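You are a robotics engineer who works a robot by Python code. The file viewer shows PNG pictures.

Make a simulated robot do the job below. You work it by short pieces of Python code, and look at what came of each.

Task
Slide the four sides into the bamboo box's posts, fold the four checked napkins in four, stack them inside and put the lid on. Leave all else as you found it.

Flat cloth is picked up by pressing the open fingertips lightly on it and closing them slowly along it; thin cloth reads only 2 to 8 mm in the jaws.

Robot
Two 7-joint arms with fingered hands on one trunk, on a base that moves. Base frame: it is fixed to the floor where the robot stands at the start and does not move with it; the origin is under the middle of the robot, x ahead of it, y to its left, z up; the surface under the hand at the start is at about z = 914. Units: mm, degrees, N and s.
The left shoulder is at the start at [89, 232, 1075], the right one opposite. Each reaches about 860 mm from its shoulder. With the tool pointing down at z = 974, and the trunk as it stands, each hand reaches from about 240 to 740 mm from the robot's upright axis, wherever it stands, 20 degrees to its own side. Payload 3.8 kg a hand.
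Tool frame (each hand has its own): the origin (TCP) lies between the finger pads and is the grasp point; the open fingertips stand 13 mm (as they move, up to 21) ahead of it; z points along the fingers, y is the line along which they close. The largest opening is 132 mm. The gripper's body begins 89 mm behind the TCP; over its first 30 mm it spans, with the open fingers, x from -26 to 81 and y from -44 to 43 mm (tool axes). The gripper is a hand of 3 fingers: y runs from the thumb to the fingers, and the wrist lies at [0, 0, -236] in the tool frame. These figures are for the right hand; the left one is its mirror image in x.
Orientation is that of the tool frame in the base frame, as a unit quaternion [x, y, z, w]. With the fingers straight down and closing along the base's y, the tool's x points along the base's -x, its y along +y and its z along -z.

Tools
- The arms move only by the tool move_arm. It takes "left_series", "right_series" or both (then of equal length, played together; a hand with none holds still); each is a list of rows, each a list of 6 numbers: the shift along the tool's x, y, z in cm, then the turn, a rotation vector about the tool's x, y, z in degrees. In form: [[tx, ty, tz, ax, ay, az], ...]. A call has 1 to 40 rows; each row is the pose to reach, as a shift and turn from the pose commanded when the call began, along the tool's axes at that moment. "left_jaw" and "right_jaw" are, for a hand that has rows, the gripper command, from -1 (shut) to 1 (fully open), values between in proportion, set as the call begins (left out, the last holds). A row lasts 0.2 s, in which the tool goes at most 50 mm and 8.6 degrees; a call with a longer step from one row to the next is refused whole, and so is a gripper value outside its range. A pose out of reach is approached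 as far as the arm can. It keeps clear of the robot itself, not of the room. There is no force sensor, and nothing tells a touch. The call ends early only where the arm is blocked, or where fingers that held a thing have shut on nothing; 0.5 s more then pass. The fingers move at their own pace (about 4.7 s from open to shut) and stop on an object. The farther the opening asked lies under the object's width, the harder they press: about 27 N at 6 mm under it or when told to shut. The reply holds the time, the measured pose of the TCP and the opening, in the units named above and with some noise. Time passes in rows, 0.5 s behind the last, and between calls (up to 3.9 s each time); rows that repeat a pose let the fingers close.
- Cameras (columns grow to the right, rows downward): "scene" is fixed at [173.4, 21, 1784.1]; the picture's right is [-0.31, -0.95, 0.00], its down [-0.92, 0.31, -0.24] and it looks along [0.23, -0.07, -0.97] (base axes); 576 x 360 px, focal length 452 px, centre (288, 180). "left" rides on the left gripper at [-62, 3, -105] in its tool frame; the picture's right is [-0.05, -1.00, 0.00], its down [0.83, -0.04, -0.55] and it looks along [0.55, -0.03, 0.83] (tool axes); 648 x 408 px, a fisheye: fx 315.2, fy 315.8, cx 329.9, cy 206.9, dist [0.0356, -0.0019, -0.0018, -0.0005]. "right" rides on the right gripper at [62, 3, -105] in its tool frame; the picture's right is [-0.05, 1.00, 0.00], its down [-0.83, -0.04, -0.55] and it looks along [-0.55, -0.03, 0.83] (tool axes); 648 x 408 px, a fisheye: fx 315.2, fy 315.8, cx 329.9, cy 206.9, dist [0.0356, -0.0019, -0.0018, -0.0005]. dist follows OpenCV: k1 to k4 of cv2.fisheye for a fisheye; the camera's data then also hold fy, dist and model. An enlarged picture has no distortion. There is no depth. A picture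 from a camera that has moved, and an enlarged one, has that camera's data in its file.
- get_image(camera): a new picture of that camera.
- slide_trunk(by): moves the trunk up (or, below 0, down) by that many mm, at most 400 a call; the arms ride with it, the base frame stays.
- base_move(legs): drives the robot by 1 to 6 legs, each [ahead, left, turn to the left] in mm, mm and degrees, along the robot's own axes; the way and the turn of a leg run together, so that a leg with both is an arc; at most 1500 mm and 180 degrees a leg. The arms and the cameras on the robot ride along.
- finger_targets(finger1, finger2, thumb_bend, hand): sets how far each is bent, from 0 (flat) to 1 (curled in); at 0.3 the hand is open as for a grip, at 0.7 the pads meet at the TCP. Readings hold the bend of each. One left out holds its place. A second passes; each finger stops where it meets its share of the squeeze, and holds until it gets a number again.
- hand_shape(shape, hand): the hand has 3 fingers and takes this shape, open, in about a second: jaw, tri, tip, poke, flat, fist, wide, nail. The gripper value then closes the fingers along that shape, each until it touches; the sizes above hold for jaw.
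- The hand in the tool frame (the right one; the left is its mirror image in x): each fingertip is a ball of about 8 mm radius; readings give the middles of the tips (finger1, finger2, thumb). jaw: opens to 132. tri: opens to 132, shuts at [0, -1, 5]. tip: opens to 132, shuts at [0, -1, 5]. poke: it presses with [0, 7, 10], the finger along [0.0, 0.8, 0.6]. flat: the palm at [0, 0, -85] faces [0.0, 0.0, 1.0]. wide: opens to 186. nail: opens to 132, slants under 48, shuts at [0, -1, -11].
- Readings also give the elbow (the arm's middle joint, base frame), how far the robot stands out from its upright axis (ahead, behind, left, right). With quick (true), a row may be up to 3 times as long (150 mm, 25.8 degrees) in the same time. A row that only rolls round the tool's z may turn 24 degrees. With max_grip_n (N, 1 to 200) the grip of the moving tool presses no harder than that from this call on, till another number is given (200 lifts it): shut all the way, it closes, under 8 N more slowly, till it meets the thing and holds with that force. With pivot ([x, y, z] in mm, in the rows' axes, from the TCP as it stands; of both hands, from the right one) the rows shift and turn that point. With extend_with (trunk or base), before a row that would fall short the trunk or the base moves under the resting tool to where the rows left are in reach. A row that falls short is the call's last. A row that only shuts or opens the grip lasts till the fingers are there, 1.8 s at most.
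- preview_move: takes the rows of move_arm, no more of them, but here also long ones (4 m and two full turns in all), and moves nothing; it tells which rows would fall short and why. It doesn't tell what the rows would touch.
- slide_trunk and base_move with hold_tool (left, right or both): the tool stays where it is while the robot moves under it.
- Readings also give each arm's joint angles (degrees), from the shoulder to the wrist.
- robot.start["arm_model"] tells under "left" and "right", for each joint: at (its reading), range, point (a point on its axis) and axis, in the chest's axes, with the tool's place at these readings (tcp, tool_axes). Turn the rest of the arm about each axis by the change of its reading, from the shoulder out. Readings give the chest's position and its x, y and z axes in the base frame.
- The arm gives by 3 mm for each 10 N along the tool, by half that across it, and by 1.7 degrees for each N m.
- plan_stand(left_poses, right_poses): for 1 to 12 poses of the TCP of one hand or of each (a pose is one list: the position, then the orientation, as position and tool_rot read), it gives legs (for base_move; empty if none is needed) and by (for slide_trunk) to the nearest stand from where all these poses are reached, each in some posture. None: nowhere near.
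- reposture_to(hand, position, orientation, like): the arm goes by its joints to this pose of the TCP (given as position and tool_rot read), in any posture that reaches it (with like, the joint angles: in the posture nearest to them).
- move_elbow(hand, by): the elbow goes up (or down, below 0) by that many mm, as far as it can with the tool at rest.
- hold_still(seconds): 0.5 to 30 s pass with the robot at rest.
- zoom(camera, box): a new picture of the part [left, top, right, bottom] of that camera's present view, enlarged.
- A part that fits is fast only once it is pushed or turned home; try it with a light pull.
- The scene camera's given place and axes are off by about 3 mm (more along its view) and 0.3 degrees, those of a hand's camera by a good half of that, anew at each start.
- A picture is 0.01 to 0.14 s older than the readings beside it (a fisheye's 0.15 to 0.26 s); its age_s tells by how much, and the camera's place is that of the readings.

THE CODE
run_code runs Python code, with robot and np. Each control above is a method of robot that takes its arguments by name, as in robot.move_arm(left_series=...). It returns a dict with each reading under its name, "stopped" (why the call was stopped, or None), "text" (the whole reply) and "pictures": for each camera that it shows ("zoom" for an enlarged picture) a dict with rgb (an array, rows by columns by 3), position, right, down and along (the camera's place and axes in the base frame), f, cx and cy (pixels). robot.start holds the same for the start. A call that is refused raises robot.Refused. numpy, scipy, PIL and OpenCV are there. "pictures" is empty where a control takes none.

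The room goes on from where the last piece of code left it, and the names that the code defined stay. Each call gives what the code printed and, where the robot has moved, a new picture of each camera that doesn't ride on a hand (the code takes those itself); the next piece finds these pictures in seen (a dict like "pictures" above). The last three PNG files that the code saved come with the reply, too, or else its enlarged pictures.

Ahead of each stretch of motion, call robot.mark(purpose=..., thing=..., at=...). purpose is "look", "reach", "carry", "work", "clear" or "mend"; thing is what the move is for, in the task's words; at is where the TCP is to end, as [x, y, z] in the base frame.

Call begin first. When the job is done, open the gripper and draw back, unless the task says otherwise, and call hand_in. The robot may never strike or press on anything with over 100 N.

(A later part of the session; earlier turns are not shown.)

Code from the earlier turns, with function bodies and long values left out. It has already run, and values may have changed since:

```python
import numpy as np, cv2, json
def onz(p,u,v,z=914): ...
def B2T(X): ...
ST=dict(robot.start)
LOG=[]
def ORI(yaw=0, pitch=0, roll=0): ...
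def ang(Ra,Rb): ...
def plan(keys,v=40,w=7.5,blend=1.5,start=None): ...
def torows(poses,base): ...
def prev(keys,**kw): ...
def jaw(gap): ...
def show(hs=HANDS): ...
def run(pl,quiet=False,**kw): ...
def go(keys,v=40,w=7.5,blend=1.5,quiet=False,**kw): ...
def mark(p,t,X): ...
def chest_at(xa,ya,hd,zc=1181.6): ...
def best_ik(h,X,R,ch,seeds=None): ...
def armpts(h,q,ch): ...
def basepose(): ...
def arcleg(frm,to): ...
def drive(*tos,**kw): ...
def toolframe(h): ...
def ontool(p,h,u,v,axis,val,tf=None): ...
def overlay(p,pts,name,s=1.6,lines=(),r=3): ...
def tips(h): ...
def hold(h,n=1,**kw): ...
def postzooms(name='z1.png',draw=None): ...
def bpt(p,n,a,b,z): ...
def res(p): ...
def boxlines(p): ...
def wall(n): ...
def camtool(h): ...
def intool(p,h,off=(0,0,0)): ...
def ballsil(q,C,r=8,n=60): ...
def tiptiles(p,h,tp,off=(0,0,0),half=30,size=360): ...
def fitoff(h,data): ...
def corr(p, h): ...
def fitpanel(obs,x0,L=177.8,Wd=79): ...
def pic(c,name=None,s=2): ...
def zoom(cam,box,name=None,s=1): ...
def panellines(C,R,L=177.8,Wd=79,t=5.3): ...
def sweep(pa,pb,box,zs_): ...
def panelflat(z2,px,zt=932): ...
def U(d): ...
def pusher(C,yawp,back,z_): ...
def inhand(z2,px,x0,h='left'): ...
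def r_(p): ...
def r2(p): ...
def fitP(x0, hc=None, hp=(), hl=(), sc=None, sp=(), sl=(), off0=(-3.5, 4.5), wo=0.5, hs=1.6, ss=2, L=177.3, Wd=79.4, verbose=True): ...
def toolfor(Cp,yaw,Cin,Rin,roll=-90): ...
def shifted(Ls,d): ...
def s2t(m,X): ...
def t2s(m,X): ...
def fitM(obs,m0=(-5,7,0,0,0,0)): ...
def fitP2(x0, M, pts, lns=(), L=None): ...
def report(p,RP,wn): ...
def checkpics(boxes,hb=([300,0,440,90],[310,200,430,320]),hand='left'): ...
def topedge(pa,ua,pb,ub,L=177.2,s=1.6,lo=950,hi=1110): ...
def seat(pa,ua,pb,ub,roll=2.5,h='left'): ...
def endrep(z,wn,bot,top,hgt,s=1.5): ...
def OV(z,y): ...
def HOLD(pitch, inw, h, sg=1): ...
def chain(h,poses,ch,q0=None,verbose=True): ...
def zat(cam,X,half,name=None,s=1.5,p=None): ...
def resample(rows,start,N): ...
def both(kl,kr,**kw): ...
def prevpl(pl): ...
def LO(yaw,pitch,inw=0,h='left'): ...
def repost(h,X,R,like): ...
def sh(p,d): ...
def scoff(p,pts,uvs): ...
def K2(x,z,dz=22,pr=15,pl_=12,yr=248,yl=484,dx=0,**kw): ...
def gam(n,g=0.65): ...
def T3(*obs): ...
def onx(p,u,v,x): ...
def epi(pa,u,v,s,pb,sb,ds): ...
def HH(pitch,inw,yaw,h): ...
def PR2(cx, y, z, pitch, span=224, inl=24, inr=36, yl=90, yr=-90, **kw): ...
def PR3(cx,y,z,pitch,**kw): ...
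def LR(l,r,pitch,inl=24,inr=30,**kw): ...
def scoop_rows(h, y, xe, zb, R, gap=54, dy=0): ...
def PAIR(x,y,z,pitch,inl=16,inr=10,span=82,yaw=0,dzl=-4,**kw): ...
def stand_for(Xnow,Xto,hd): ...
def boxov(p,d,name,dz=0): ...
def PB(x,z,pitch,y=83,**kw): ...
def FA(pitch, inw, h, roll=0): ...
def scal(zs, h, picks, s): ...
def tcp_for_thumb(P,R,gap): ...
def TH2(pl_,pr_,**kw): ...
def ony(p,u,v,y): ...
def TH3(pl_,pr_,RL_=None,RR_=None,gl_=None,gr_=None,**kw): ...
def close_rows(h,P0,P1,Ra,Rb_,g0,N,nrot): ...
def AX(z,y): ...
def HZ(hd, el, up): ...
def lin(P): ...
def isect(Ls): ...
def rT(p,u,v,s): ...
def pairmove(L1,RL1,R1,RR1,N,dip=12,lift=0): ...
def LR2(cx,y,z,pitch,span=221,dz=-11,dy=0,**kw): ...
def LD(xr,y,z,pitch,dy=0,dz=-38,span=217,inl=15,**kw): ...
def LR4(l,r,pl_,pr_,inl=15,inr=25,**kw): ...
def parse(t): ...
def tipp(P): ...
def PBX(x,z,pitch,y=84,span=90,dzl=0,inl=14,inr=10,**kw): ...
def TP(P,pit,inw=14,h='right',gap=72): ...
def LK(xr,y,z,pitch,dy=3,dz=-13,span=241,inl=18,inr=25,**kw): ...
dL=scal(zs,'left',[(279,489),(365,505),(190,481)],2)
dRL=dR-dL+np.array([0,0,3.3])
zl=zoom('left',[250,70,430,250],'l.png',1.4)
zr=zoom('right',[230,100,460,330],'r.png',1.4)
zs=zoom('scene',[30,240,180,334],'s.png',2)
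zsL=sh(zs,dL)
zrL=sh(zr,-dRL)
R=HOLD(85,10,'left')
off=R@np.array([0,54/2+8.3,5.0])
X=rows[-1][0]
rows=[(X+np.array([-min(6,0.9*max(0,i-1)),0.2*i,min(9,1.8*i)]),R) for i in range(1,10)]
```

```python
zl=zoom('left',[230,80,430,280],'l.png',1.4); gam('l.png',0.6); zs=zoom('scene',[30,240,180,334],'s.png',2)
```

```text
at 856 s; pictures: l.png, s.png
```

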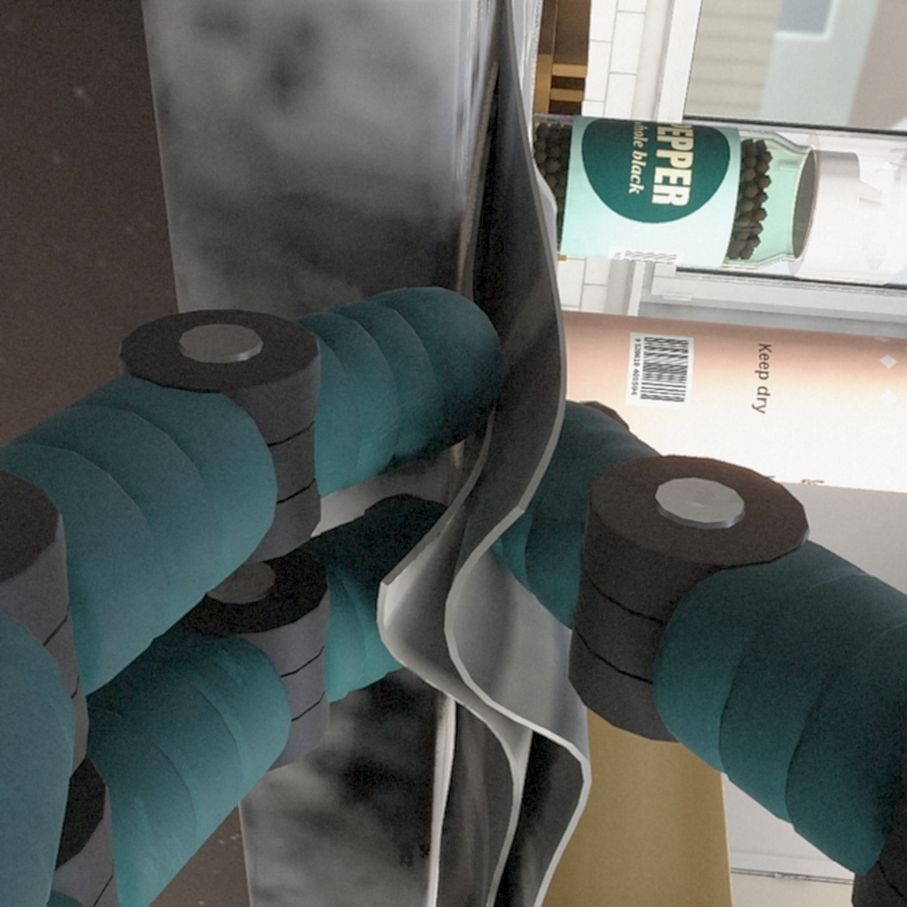

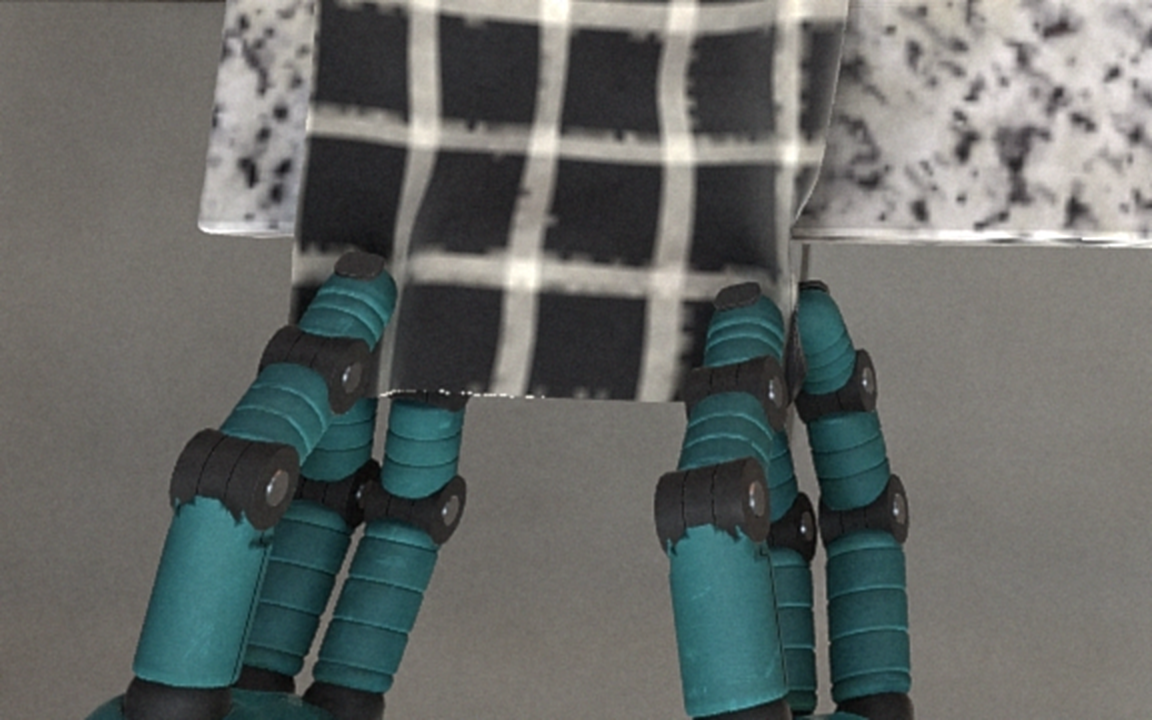

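```python
import inspect
show(); print(basepose(), ST['chest position'])
ps=pic('scene','s.png',2); pl_=pic('left','l.png',1.3); pr_=pic('right','r.png',1.3)
print(dRL)
yc=(476.8+dRL[1]+376.1)/2; print(yc, 476.8+dRL[1]-376.1)
keys=[PAIR(172,yc,960,78,span=97,dzl=0,inl=11,inr=11),PAIR(185,yc,1050,60,span=97,dzl=0,inl=13,inr=11),PAIR(160,yc,1160,42,span=97,dzl=0,inl=13,inr=11),PAIR(105,yc,1285,32,span=97,dzl=0,inl=13,inr=11)]
pl=plan(keys,v=28,w=6)
prevpl(pl)
```

```text
left T [166.8 476.8 917.5] err [ 0.1 -0.9 -0.1] aerr 0.3 gap 0.0 q [ 50  26 -61  87 -37 -52 -88] elb [-222.  768.  977.]
right T [164.8 376.1 921.6] err [-0.8 -1.3  0. ] aerr 0.2 gap 0.0 q [ 75  39 -98  94 -26 -67 -57] elb [-148.   94. 1104.]
(np.float64(-471.1655532768391), np.float64(441.65744803561296), 1.4500000000000028) [-317.4, 573.7, 1183.1]
[ 3.6 -2.4  3.3]
425.23390167798226 98.26780335596447
16 rows: every row is in reach
at 857 s; pictures: scene, s.png, l.png, r.png
```

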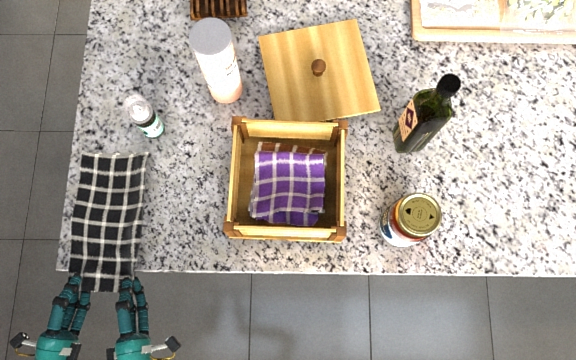

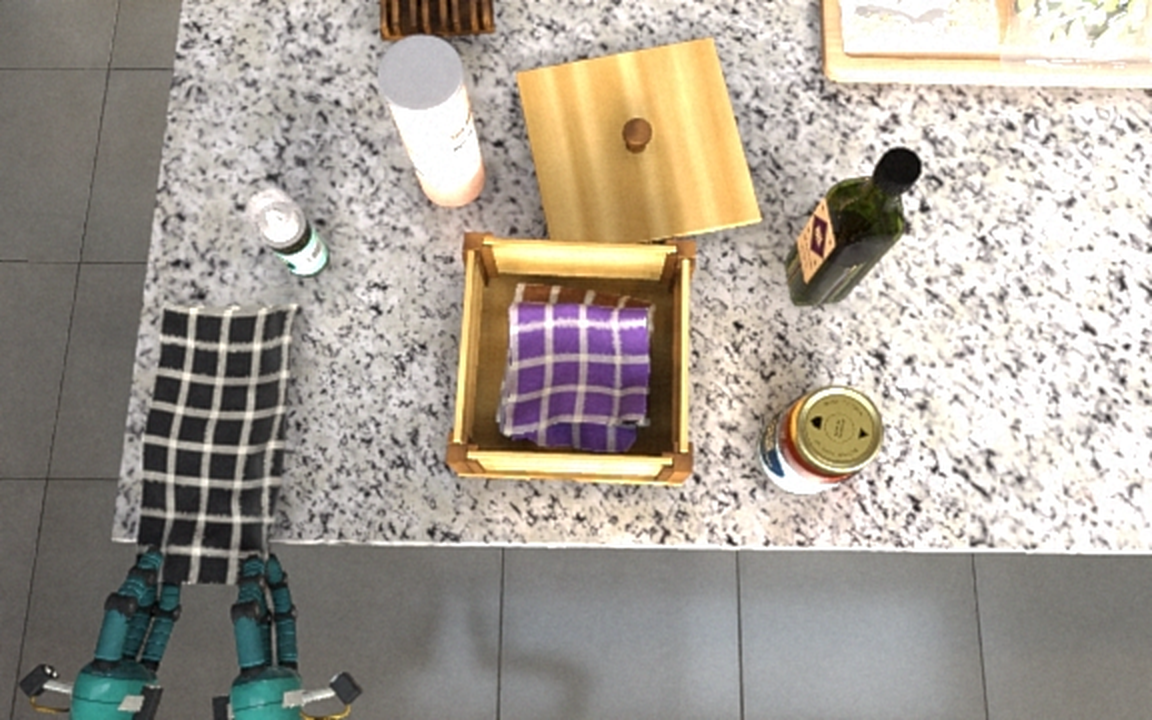

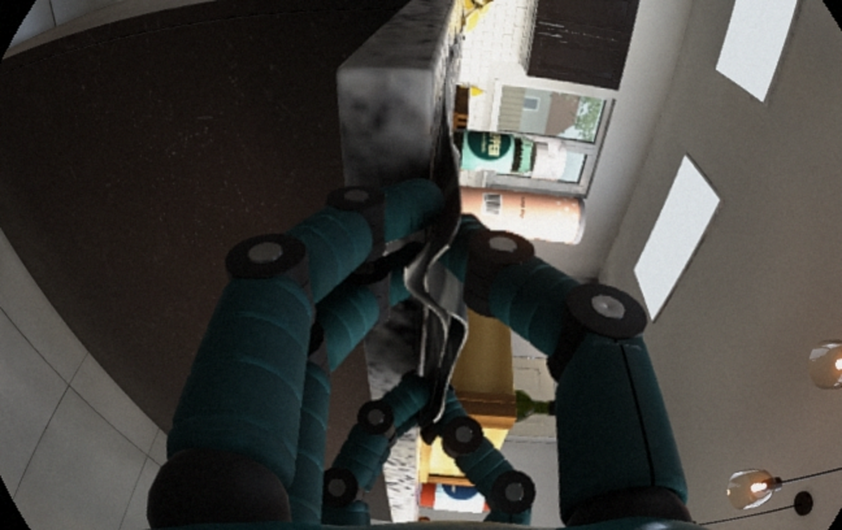

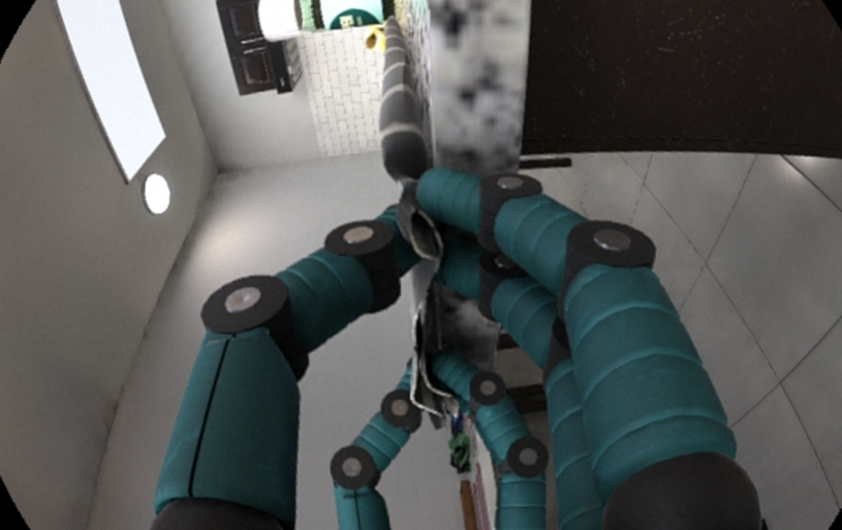

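```python
mark('carry','black checked napkin',(105,yc,1285))
r=run(pl)
print(ST['chest position'])
```

```text
left T [ 100.8  474.6 1281. ] err [-0.7 -1.6 -0.7] aerr 0.4 gap 0.0 q [ 106   35  -40   75   72 -100 -127] elb [-142.  730. 1291.]
right T [ 103.7  377.  1284.9] err [-1.3  0.3 -0.1] aerr 0.1 gap 0.0 q [ 128   53  -85   79  104  -76 -126] elb [-197.  107. 1397.]
[-317.0, 573.6, 1182.7]
at 861 s; pictures: scene
```

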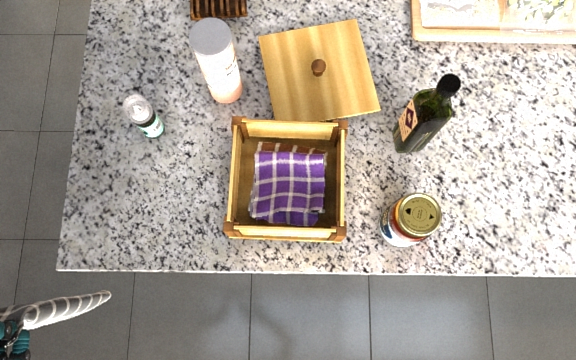

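```python
pl_=pic('left','l.png',1.5); pr_=pic('right','r.png',1.5); zs=zoom('scene',[0,240,192,360],'s.png',1.5)
print(stand_for((105,yc),(290,85),0))
print(robot.start['arm_model']['left'])
```

```text
(np.float64(-285.5654673434201), np.float64(115.99791056696947), 0)
{'at': [148.08, 68.04, -97.64, 83.23, -60.71, 97.84, -45.61], 'range': [[-66.0, 170.0], [-23.0, 147.0], [-147.0, 147.0], [2.0, 144.0], [-164.0, 164.0], [-115.0, 115.0], [-172.0, 172.0]], 'point': [[20.0, 173.9, 0.0], [30.8, 231.8, 36.0], [63.1, 288.1, 107.7], [153.8, 396.8, 285.9], [214.6, 350.3, 349.8], [326.9, 209.5, 442.1], [352.9, 209.3, 393.6]], 'axis': [[0.0, -0.9553, -0.2955], [-0.8488, -0.1563, 0.5051], [-0.3338, -0.5825, -0.7411], [0.7867, 0.2609, -0.5594], [-0.555, 0.6958, -0.456], [0.6207, 0.7113, 0.3299], [-0.473, 0.0041, 0.881]], 'slides': [False, False, False, False, False, False, False], 'tcp': [438.7, 208.6, 233.9], 'tool_axes': [[-0.881, 0.0048, -0.473], [0.0062, 1.0, -0.0013], [0.473, -0.0041, -0.881]]}
at 863 s; pictures: l.png, r.png, s.png
```

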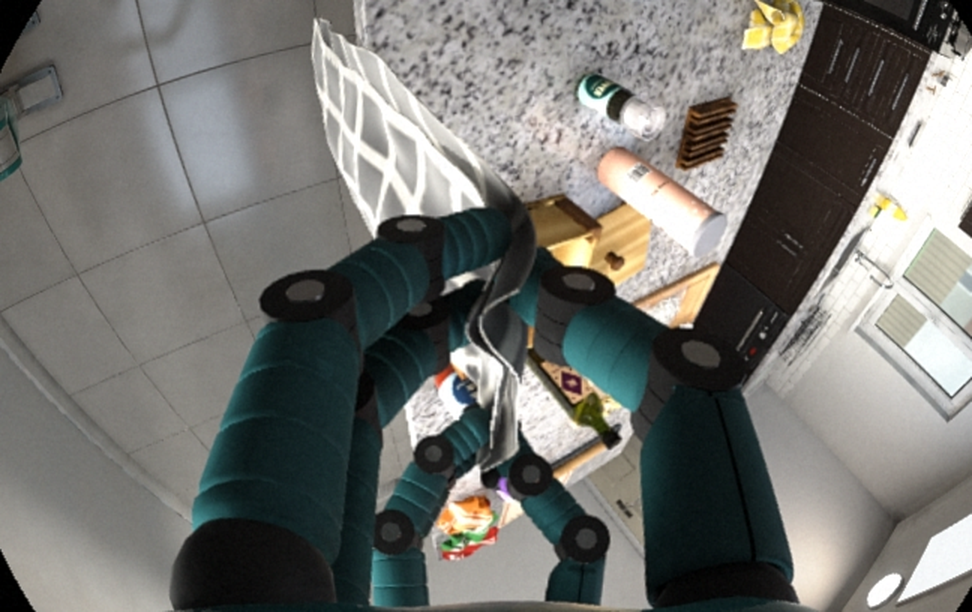

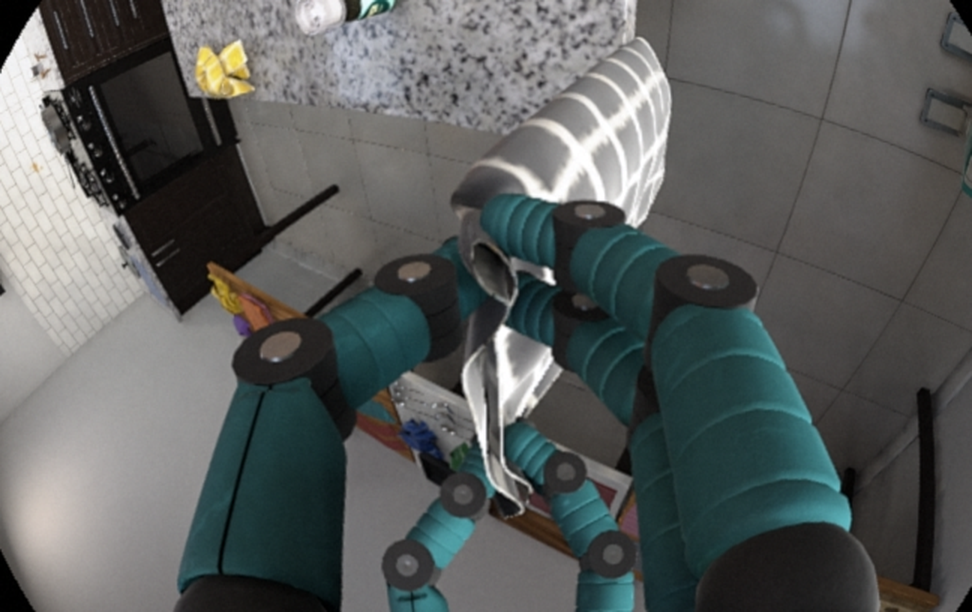

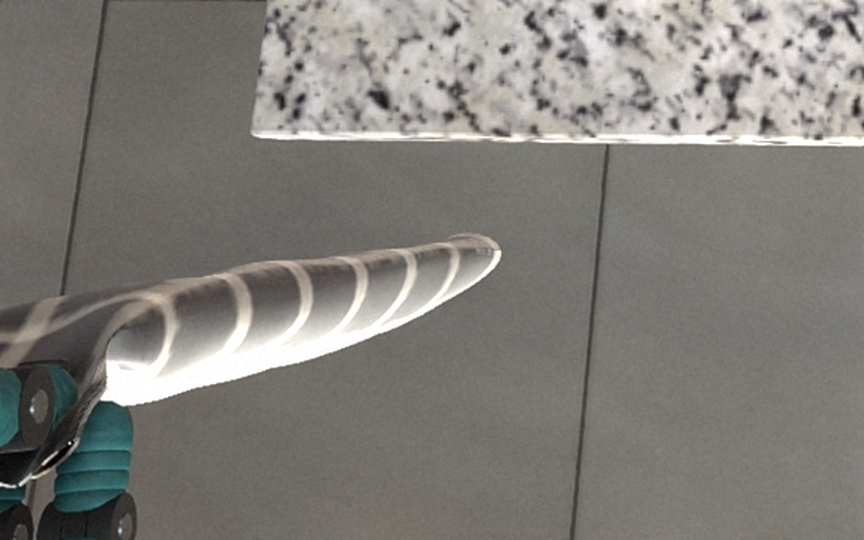

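```python
print(T3((pr_,643,39,1.5),(zs,497,246,1.5)))
print([l for l in LOG if 'base' in l][-1][:1500])
```

```text
(array([149. , 377.2, 996.5]), array([1.8, 1.8]))
Traceback (most recent call last):
  File "code500", line 2, in <module>
    print([l for l in LOG if 'base' in l][-1][:1500])
          ~~~~~~~~~~~~~~~~~~~~~~~~~~~~~~~^^^^
IndexError: list index out of range
at 863 s; pictures: none, as the robot has not moved
```

```python
pl_=pic('left'); pr_=pic('right')
zl=zoom('left',[170,0,330,160],'l.png',1.5); zr=zoom('right',[340,0,500,160],'r.png',1.5); zs=zoom('scene',[0,240,192,360],'s.png',1.5)
print(zl['rgb'].shape, B2T(zr['position']),B2T(zl['position']),B2T(zs['position']))
```

```text
(648, 648, 3) [  52.5  300.4 1361.2] [  47.4  561.7 1356.1] [ 157.3   75.9 1784.1]
at 863 s; pictures: l.png, r.png, s.png
```

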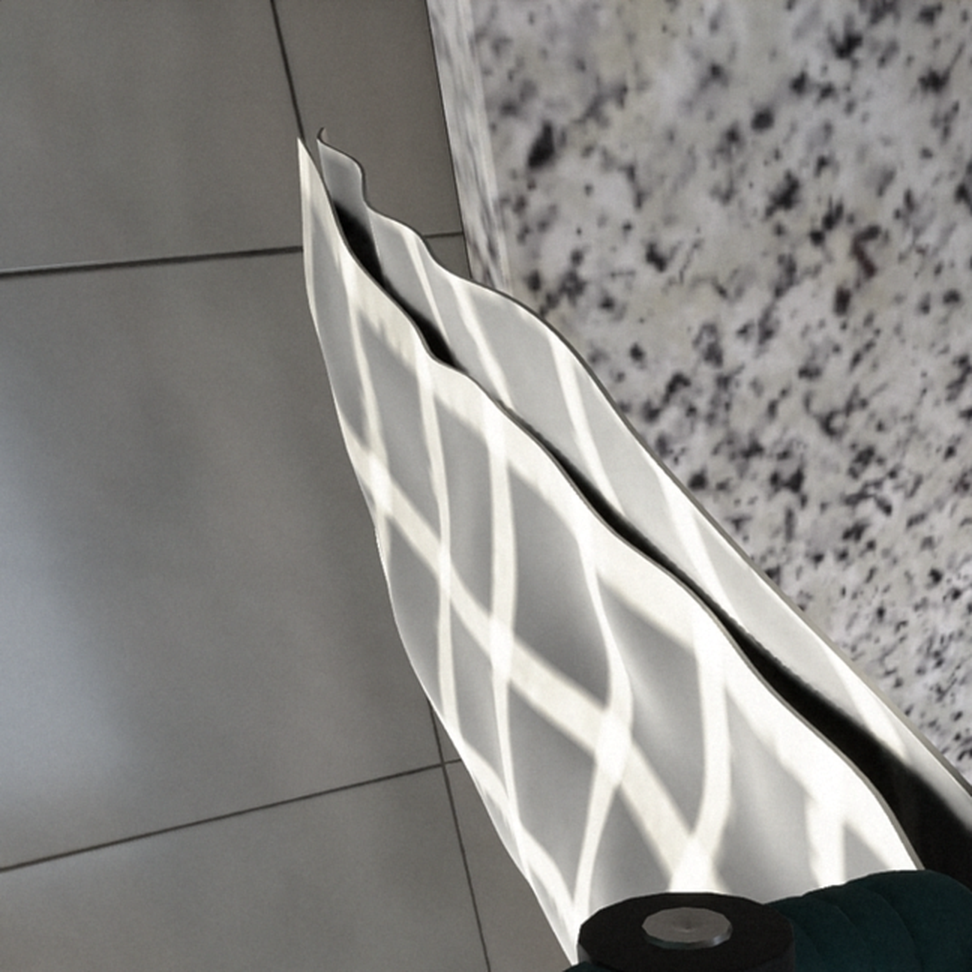

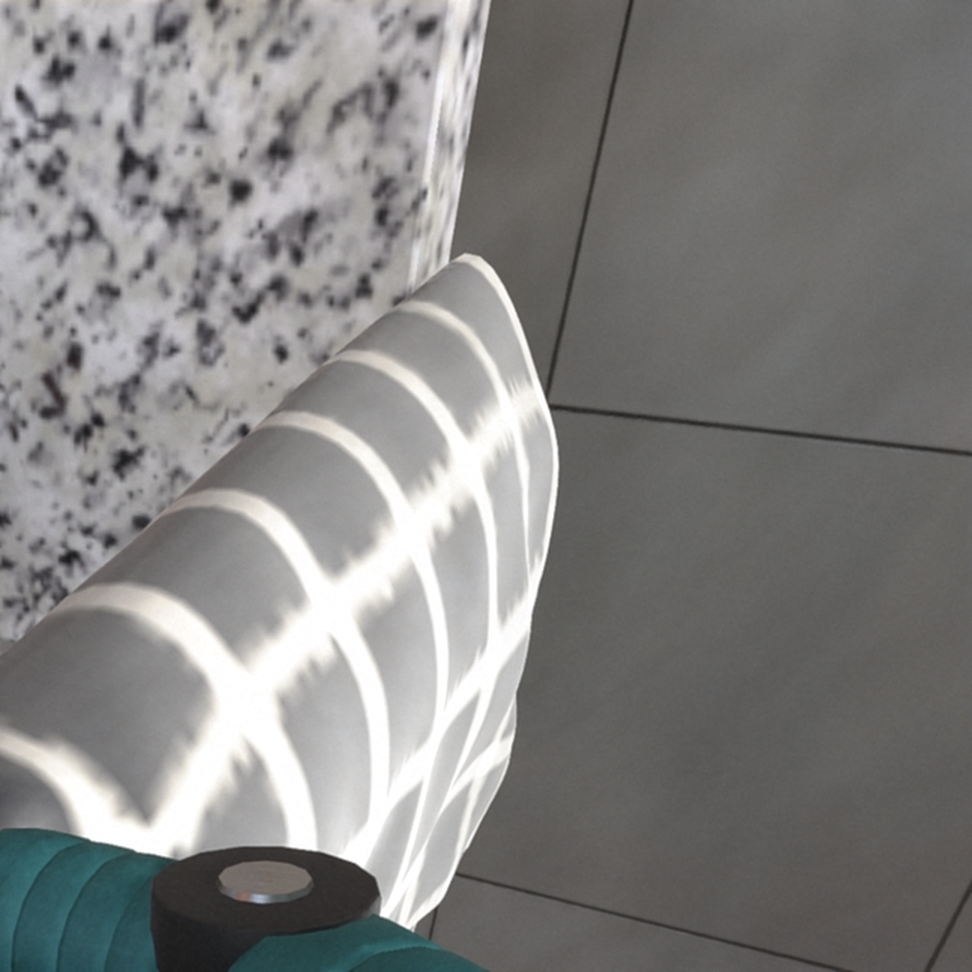

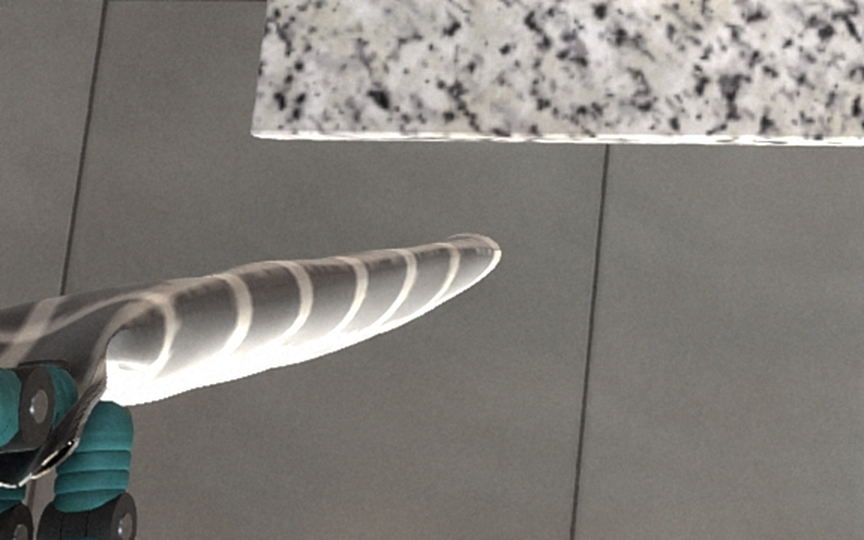

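```python
S=[(499,250),(457,258),(414,267),(364,277),(307,289),(243,302),(171,318)]
for z0 in (1000,1020,1040,1050):
    print(z0,[tuple(B2T(onz(zs,u/1.5,v/1.5,z0+33.5*i))[:2].round()) for i,(u,v) in enumerate(S)][::2])
Rr=[(474,258),(430,306),(372,356),(308,418),(230,497),(120,594),(10,742)]
for z0 in (1020,1040,1050):
    print(z0,[tuple(B2T(onz(zr,u/1.5,v/1.5,z0+33.5*i))[:2].round()) for i,(u,v) in enumerate(Rr)][::2])
for z0 in (1030,1045): print(B2T(onz(zl,300/1.5,138/1.5,z0)),B2T(onz(zl,323/1.5,129/1.5,z0)))
```

```text
1000 [(np.float64(147.0), np.float64(373.0)), (np.float64(142.0), np.float64(376.0)), (np.float64(136.0), np.float64(380.0)), (np.float64(130.0), np.float64(386.0))]
1020 [(np.float64(147.0), np.float64(366.0)), (np.float64(142.0), np.float64(368.0)), (np.float64(137.0), np.float64(371.0)), (np.float64(131.0), np.float64(375.0))]
1040 [(np.float64(147.0), np.float64(358.0)), (np.float64(143.0), np.float64(360.0)), (np.float64(138.0), np.float64(362.0)), (np.float64(132.0), np.float64(364.0))]
1050 [(np.float64(147.0), np.float64(354.0)), (np.float64(143.0), np.float64(355.0)), (np.float64(138.0), np.float64(357.0)), (np.float64(133.0), np.float64(359.0))]
1020 [(np.float64(145.0), np.float64(374.0)), (np.float64(142.0), np.float64(375.0)), (np.float64(139.0), np.float64(377.0)), (np.float64(138.0), np.float64(385.0))]
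1040 [(np.float64(140.0), np.float64(369.0)), (np.float64(136.0), np.float64(370.0)), (np.float64(131.0), np.float64(370.0)), (np.float64(126.0), np.float64(373.0))]
1050 [(np.float64(137.0), np.float64(367.0)), (np.float64(132.0), np.float64(367.0)), (np.float64(127.0), np.float64(366.0)), (np.float64(120.0), np.float64(367.0))]
[ 115.3  497.6 1030. ] [ 119.6  498.6 1030. ]
[ 112.1  500.5 1045. ] [ 116.3  501.5 1045. ]
at 863 s; pictures: none, as the robot has not moved
```

```python
st=stand_for((105,yc),(305,85),0); print(st)
mark('carry','black checked napkin',(305,85,1285))
drive(st)
```

```text
(np.float64(-270.5654673434201), np.float64(115.99791056696947), 0)
stopped None base [-271.8  119.3    0.1] chest [-236.9, 202.6, 1182.9] out [600.0, 280.0, 360.0, 410.0]
left T [ 297.3  136.3 1282.1] err [0. 0. 0.] aerr 0.0 gap 0.0 q [ 106   35  -40   75   72 -100 -127] elb [  61.  397. 1291.]
right T [ 297.8   38.6 1286. ] err [0. 0. 0.] aerr 0.0 gap 0.0 q [ 128   53  -85   79  104  -76 -126] elb [  -8. -226. 1397.]
at 866 s; pictures: scene
```

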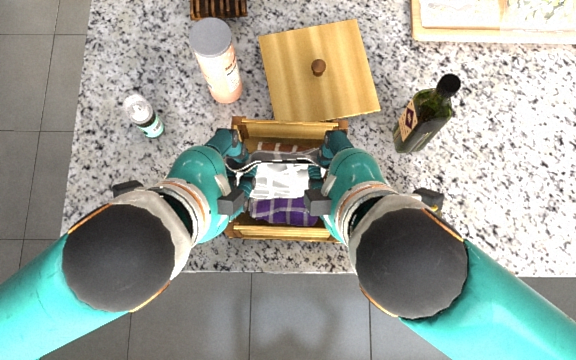

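```python
zs=zoom('scene',[200,110,376,250],'s.png',1.7); pl_=pic('left'); pr_=pic('right')
zl=zoom('left',[150,0,390,240],'l.png',1.5); zr=zoom('right',[280,0,520,240],'r.png',1.5)
```

```text
at 867 s; pictures: s.png, l.png, r.png
```

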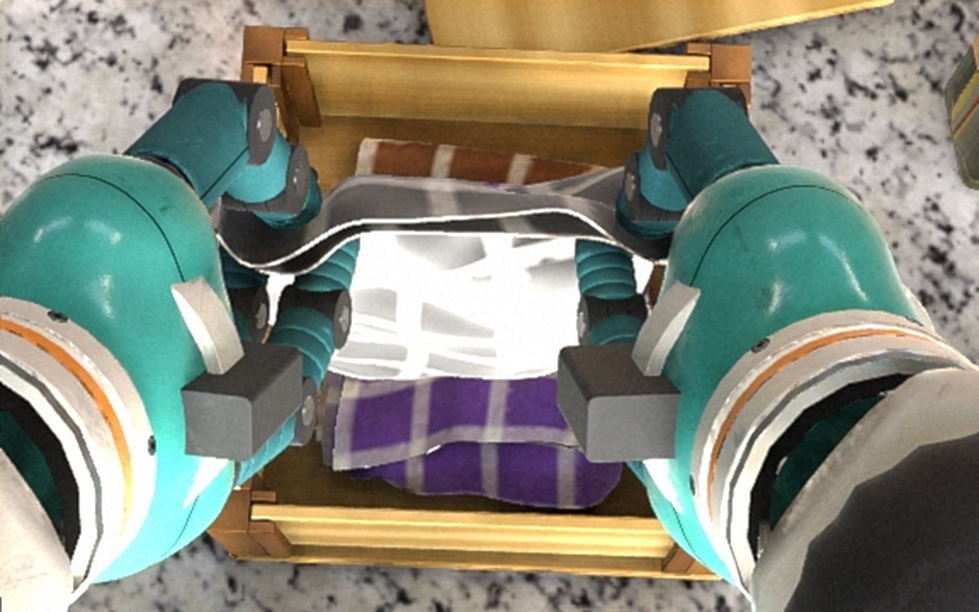

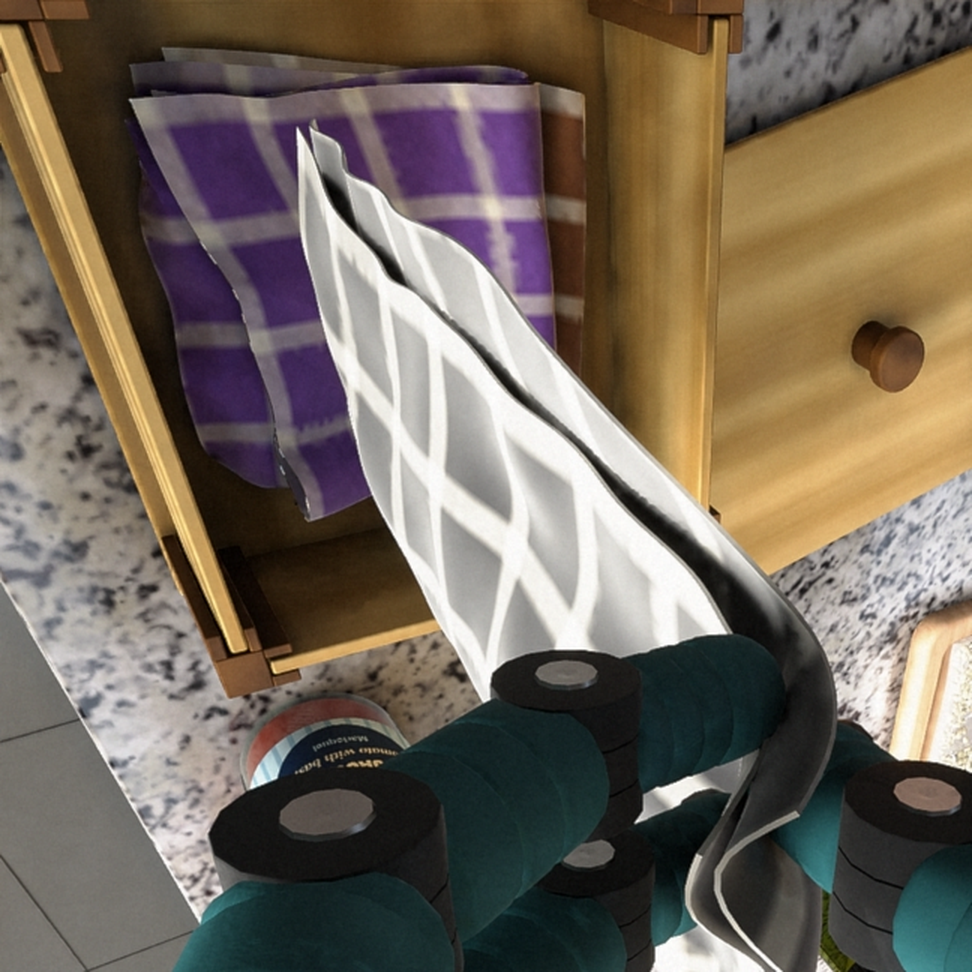

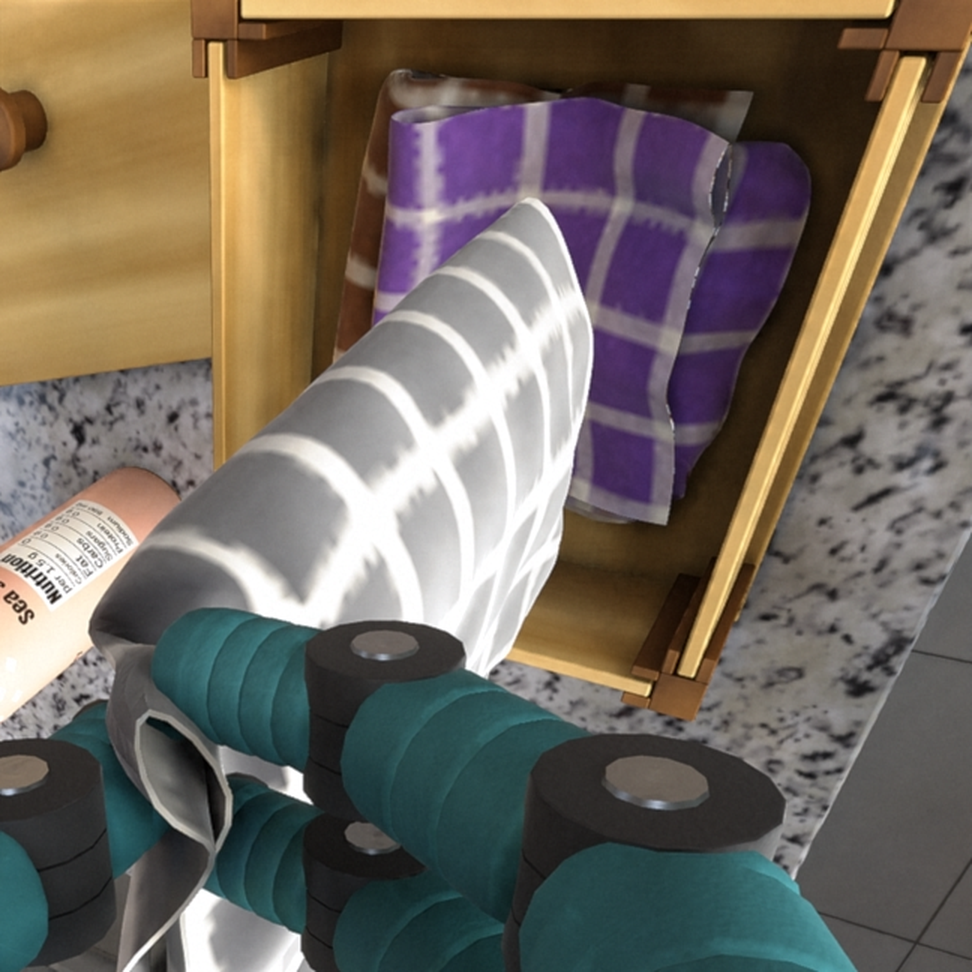

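```python
for u,v in [(335,372),(430,378),(555,372)]: print('hem',B2T(onz(zs,u/1.7,v/1.7,1035)).round())
print('L',B2T(onz(zl,298/1.5,128/1.5,1035)).round(),'R',B2T(onz(zr,531/1.5,199/1.5,1035)).round())
print('purple near-left',T3((zl,131,99,1.5),(zr,668,524,1.5)),'near-right top',T3((zl,308,520,1.5),(zr,730,143,1.5)))
print('purple far-left',T3((zl,540,85,1.5),(zs,358,178,1.7)))
print('far right',B2T(onz(zr,393/1.5,112/1.5,955)),'brown',B2T(onz(zr,392/1.5,72/1.5,940)))
```

```text
hem [ 314.  137. 1035.]
hem [ 312.  100. 1035.]
hem [ 315.   52. 1035.]
L [ 313.  158. 1035.] R [ 337.   29. 1035.]
purple near-left (array([285.9, 151.4, 952.9]), array([1.1, 1.1])) near-right top (array([295.5,  25. , 974.3]), array([1.9, 1.9]))
purple far-left (array([430. , 138.9, 914.5]), array([0.3, 0.3]))
far right [412.4  20.7 955. ] brown [419.9  11.3 940. ]
at 867 s; pictures: none, as the robot has not moved
```

```python
def PB2(x,z,pitch,y=79,span=95,yaw=-1.7,dzl=0,inl=13,inr=11,**kw): return PAIR(x,y-(x-360)*0.03,z,pitch,span=span,yaw=yaw,dzl=dzl,inl=inl,inr=inr,**kw)
keys=[PB2(279,1245,27,yaw=-6),PB2(279,1212,25,yaw=-6,dzl=-3),PB2(297,1193,26,yaw=-5,dzl=-3),PB2(333,1165,28,yaw=-4,dzl=-2),PB2(395,1115,30,yaw=-2.5),PB2(452,1068,30)]
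pl=plan(keys,v=18,w=5)
ok=prevpl(pl)
if ok:
    mark('work','black checked napkin',(452,76,1068))
    r=run(pl)
```

```text
19 rows: every row is in reach
left T [ 449.9  125.1 1063.6] err [ 0.1 -1.1 -1.1] aerr 0.4 gap 0.0 q [  96   17  -46   33   64  -71 -153] elb [  75.  314. 1207.]
right T [ 451.5   28.3 1067. ] err [ 0.9 -0.5 -1. ] aerr 0.2 gap 0.0 q [ 104   33  -86   45   98  -59 -146] elb [  70. -152. 1260.]
at 872 s; pictures: scene
```

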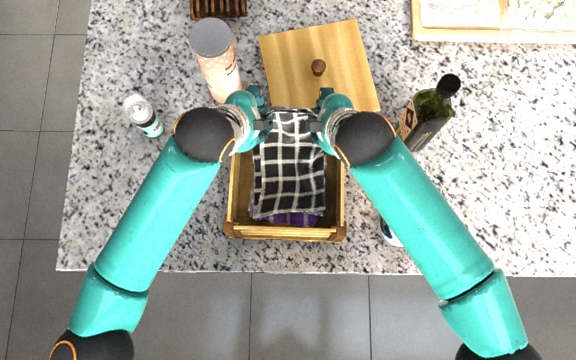

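```python
zs=zoom('scene',[200,100,376,250],'s.png',1.7); pl_=pic('left','l.png',1.5); pr_=pic('right','r.png',1.5)
```

```text
at 872 s; pictures: s.png, l.png, r.png
```

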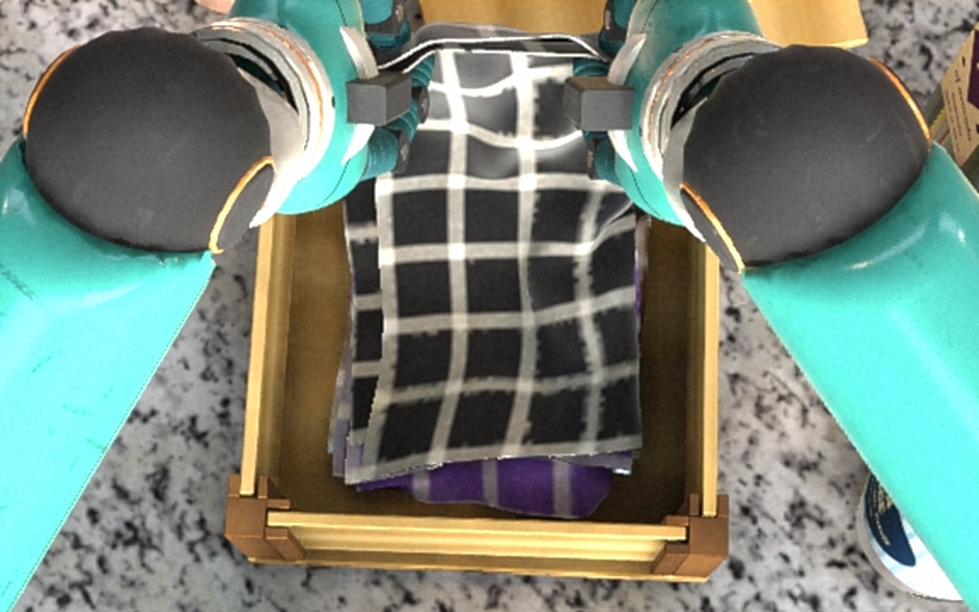

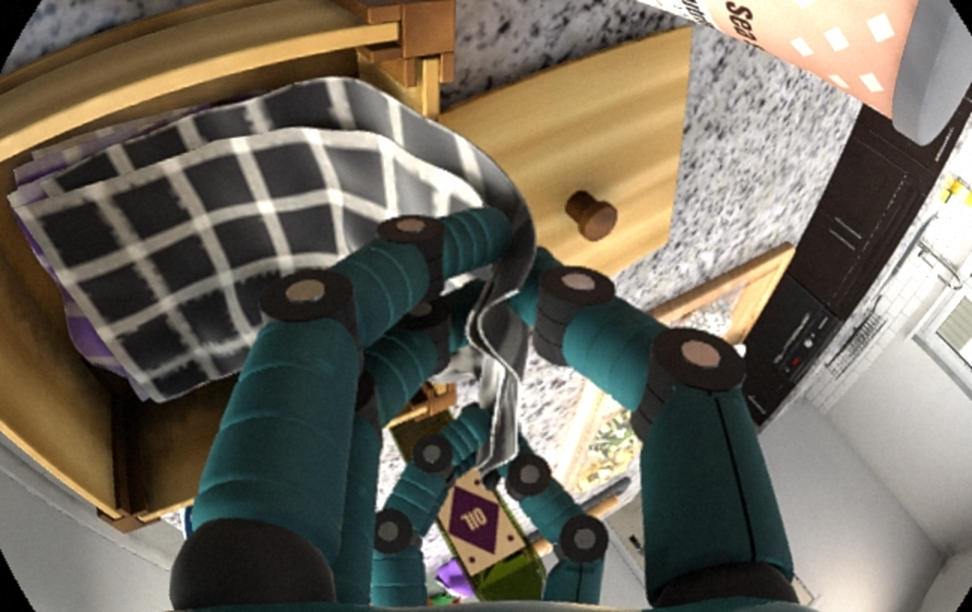

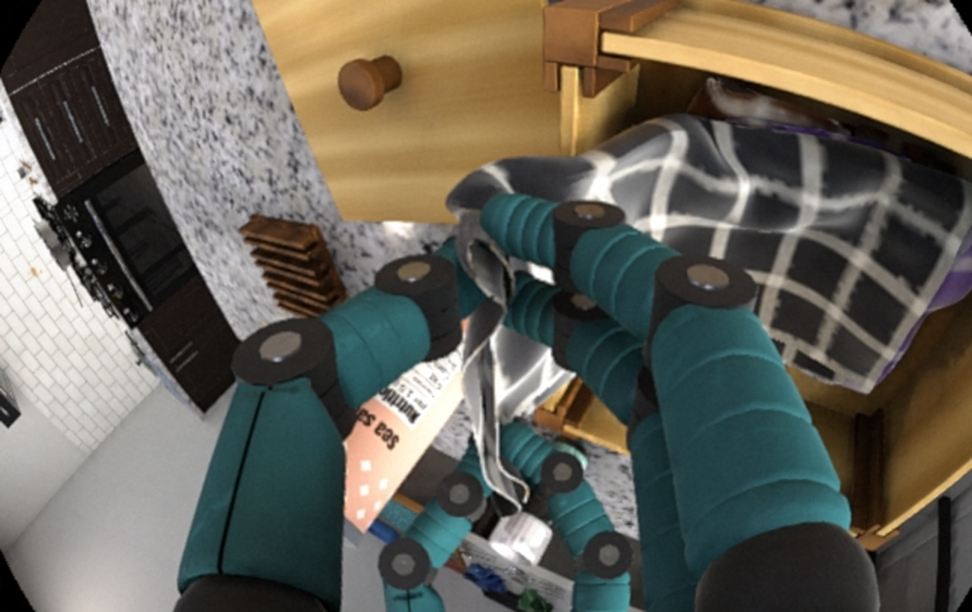

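```python
print('near-left',T3((zs,346,481,1.7),(pl_,10,199,1.5),(pr_,867,391,1.5)))
print('near-right',T3((zs,641,445,1.7),(pl_,158,402,1.5)))
print('stripe4 left',T3((zs,383,186,1.7),(pl_,322,136,1.5)))
print('stripe3 left',T3((zs,385,256,1.7),(pl_,243,147,1.5)))
print(scal.__doc__, tips('left'),tips('right'))
```

```text
near-left (array([290.3, 146.3, 943.6]), array([3.3, 1.8, 2.1]))
near-right (array([301. ,  11.6, 957.3]), array([5., 5.]))
stripe4 left (array([426.9, 128.7, 957.1]), array([0.4, 0.4]))
stripe3 left (array([395.3, 128.4, 945.1]), array([1.5, 1.5]))
None [array([ 449.3,  134.5, 1053.2]), array([ 447.2,  112.4, 1057.4]), array([ 458.4,  123.1, 1062.7])] [array([ 450.3,   17.2, 1057.2]), array([ 450.1,   41.3, 1061.8]), array([ 459.6,   29.1, 1066.2])]
at 872 s; pictures: none, as the robot has not moved
```

```python
keys=[PB2(440,1066,26,span=93,inl=14,inr=10),PB2(395,1050,18,span=92,inl=14,inr=10),PB2(356,1016,10,span=92,inl=14,inr=10,y=80),PB2(336,990,4,span=92,inl=14,inr=10,y=81),PB2(330,981,3,span=92,inl=14,inr=10,y=81,dzl=-2)]
pl=plan(keys,v=16,w=4)
ok=prevpl(pl)
if ok:
    mark('work','black checked napkin',(330,81,981))
    r=run(pl)
```

```text
12 rows: every row is in reach
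left T [327.9 129.3 975.6] err [ 0.1 -1.  -0.1] aerr 0.2 gap 0.0 q [  85   21  -44   50   72  -92 -141] elb [  75.  353. 1148.]
right T [329.3  34.6 980.9] err [ 0.6 -1.3 -0.1] aerr 0.2 gap 0.0 q [ 101   36  -88   57  110  -75 -139] elb [  71. -175. 1240.]
at 875 s; pictures: scene
```

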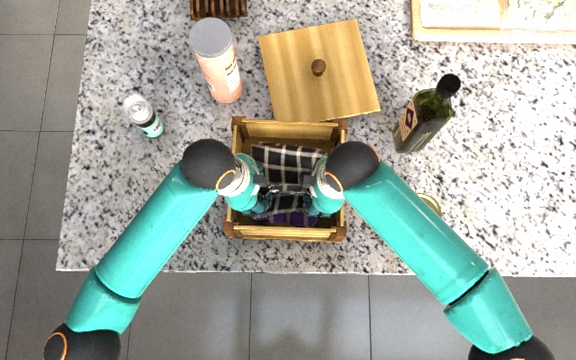

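```python
zs=zoom('scene',[200,100,376,250],'s.png',1.7); pl_=pic('left','l.png',1.5); pr_=pic('right','r.png',1.5)
```

```text
at 875 s; pictures: s.png, l.png, r.png
```

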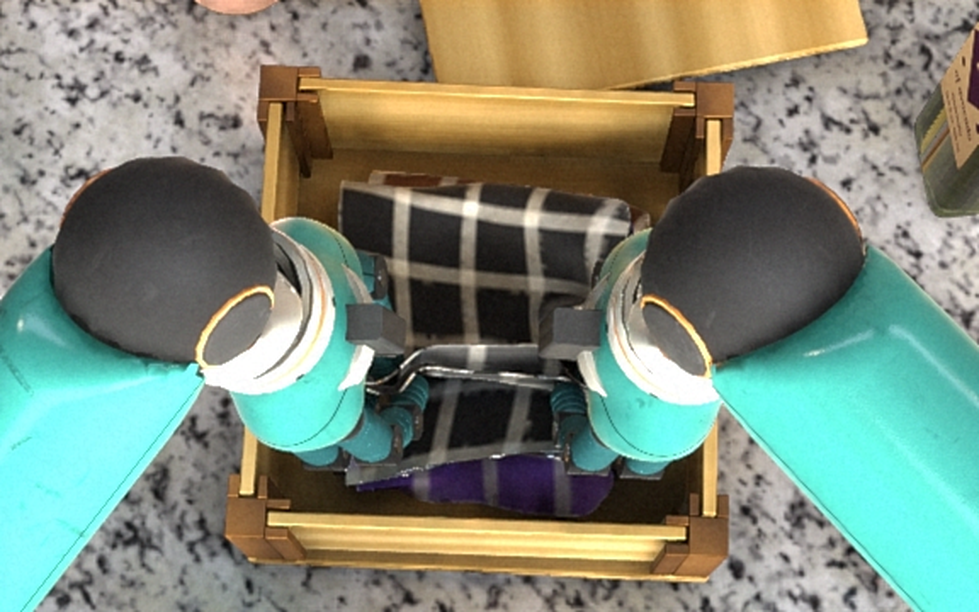

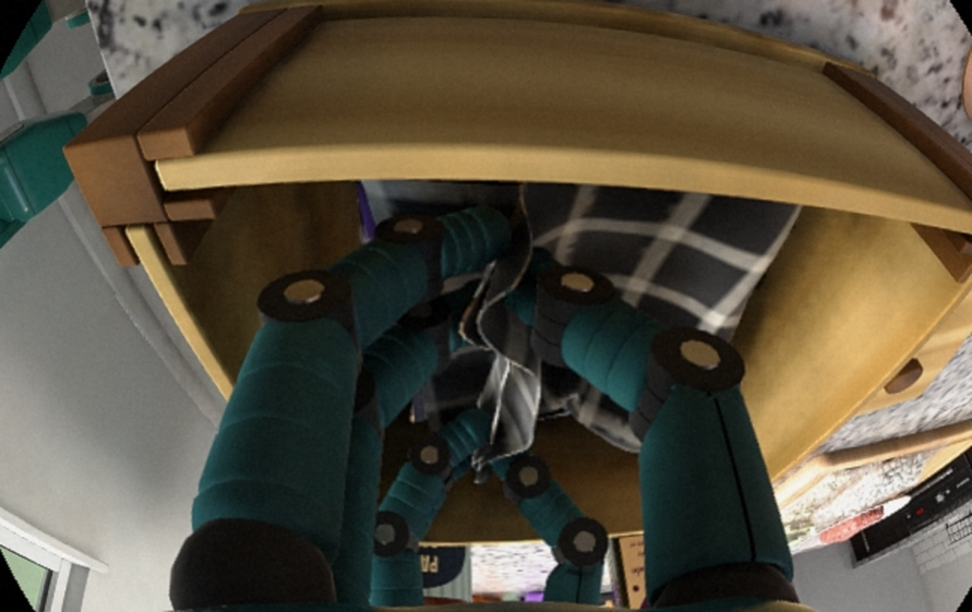

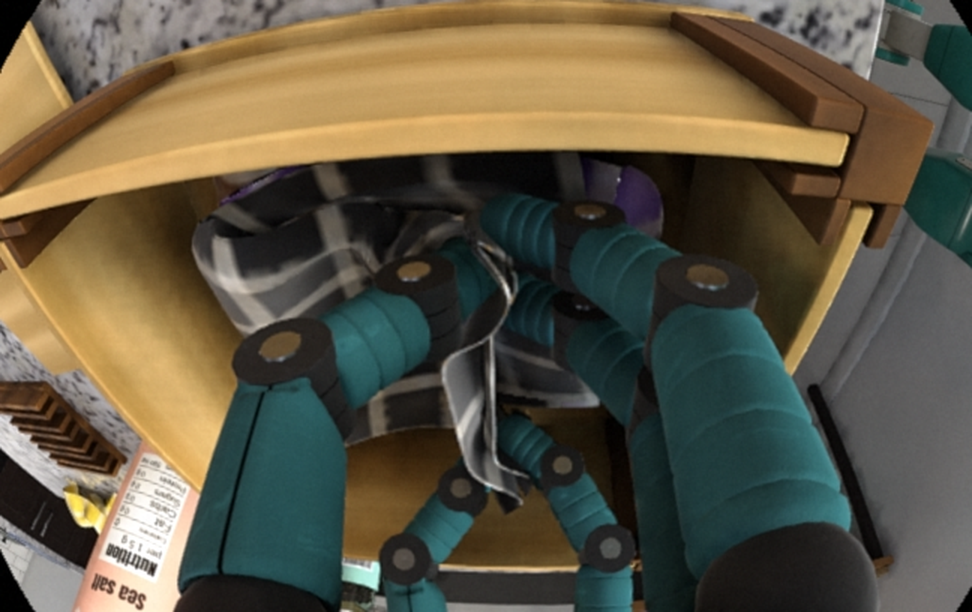

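```python
mark('clear','black checked napkin',(322,81,1065))
kw=dict(span=92,inl=14,inr=10,y=81,dzl=-2)
pl=plan([PB2(328,982,3,n=5,**kw),PB2(323,992,3,n=3,**kw),PB2(321,1025,3,**kw),PB2(322,1068,4,**kw)],v=14,w=4,blend=1)
r=run(pl,left_jaw=jaw(26),right_jaw=jaw(26))
```

```text
left T [ 320.   130.6 1062.7] err [0.2 0.  0. ] aerr 0.2 gap 26.4 q [  92   24  -42   53   76  -99 -138] elb [  78.  356. 1194.]
right T [ 321.    35.1 1067.9] err [ 0.3 -1.1 -0.1] aerr 0.1 gap 25.4 q [ 108   39  -86   58  112  -81 -138] elb [  61. -179. 1286.]
at 879 s; pictures: scene
```

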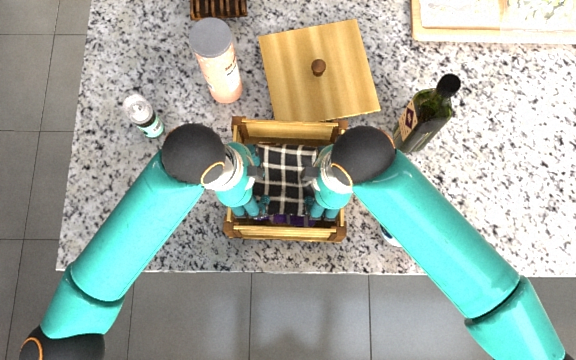

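```python
zs=zoom('scene',[200,100,376,250],'s.png',1.7); pl_=pic('left','l.png',1.5); pr_=pic('right','r.png',1.5)
```

```text
at 879 s; pictures: s.png, l.png, r.png
```

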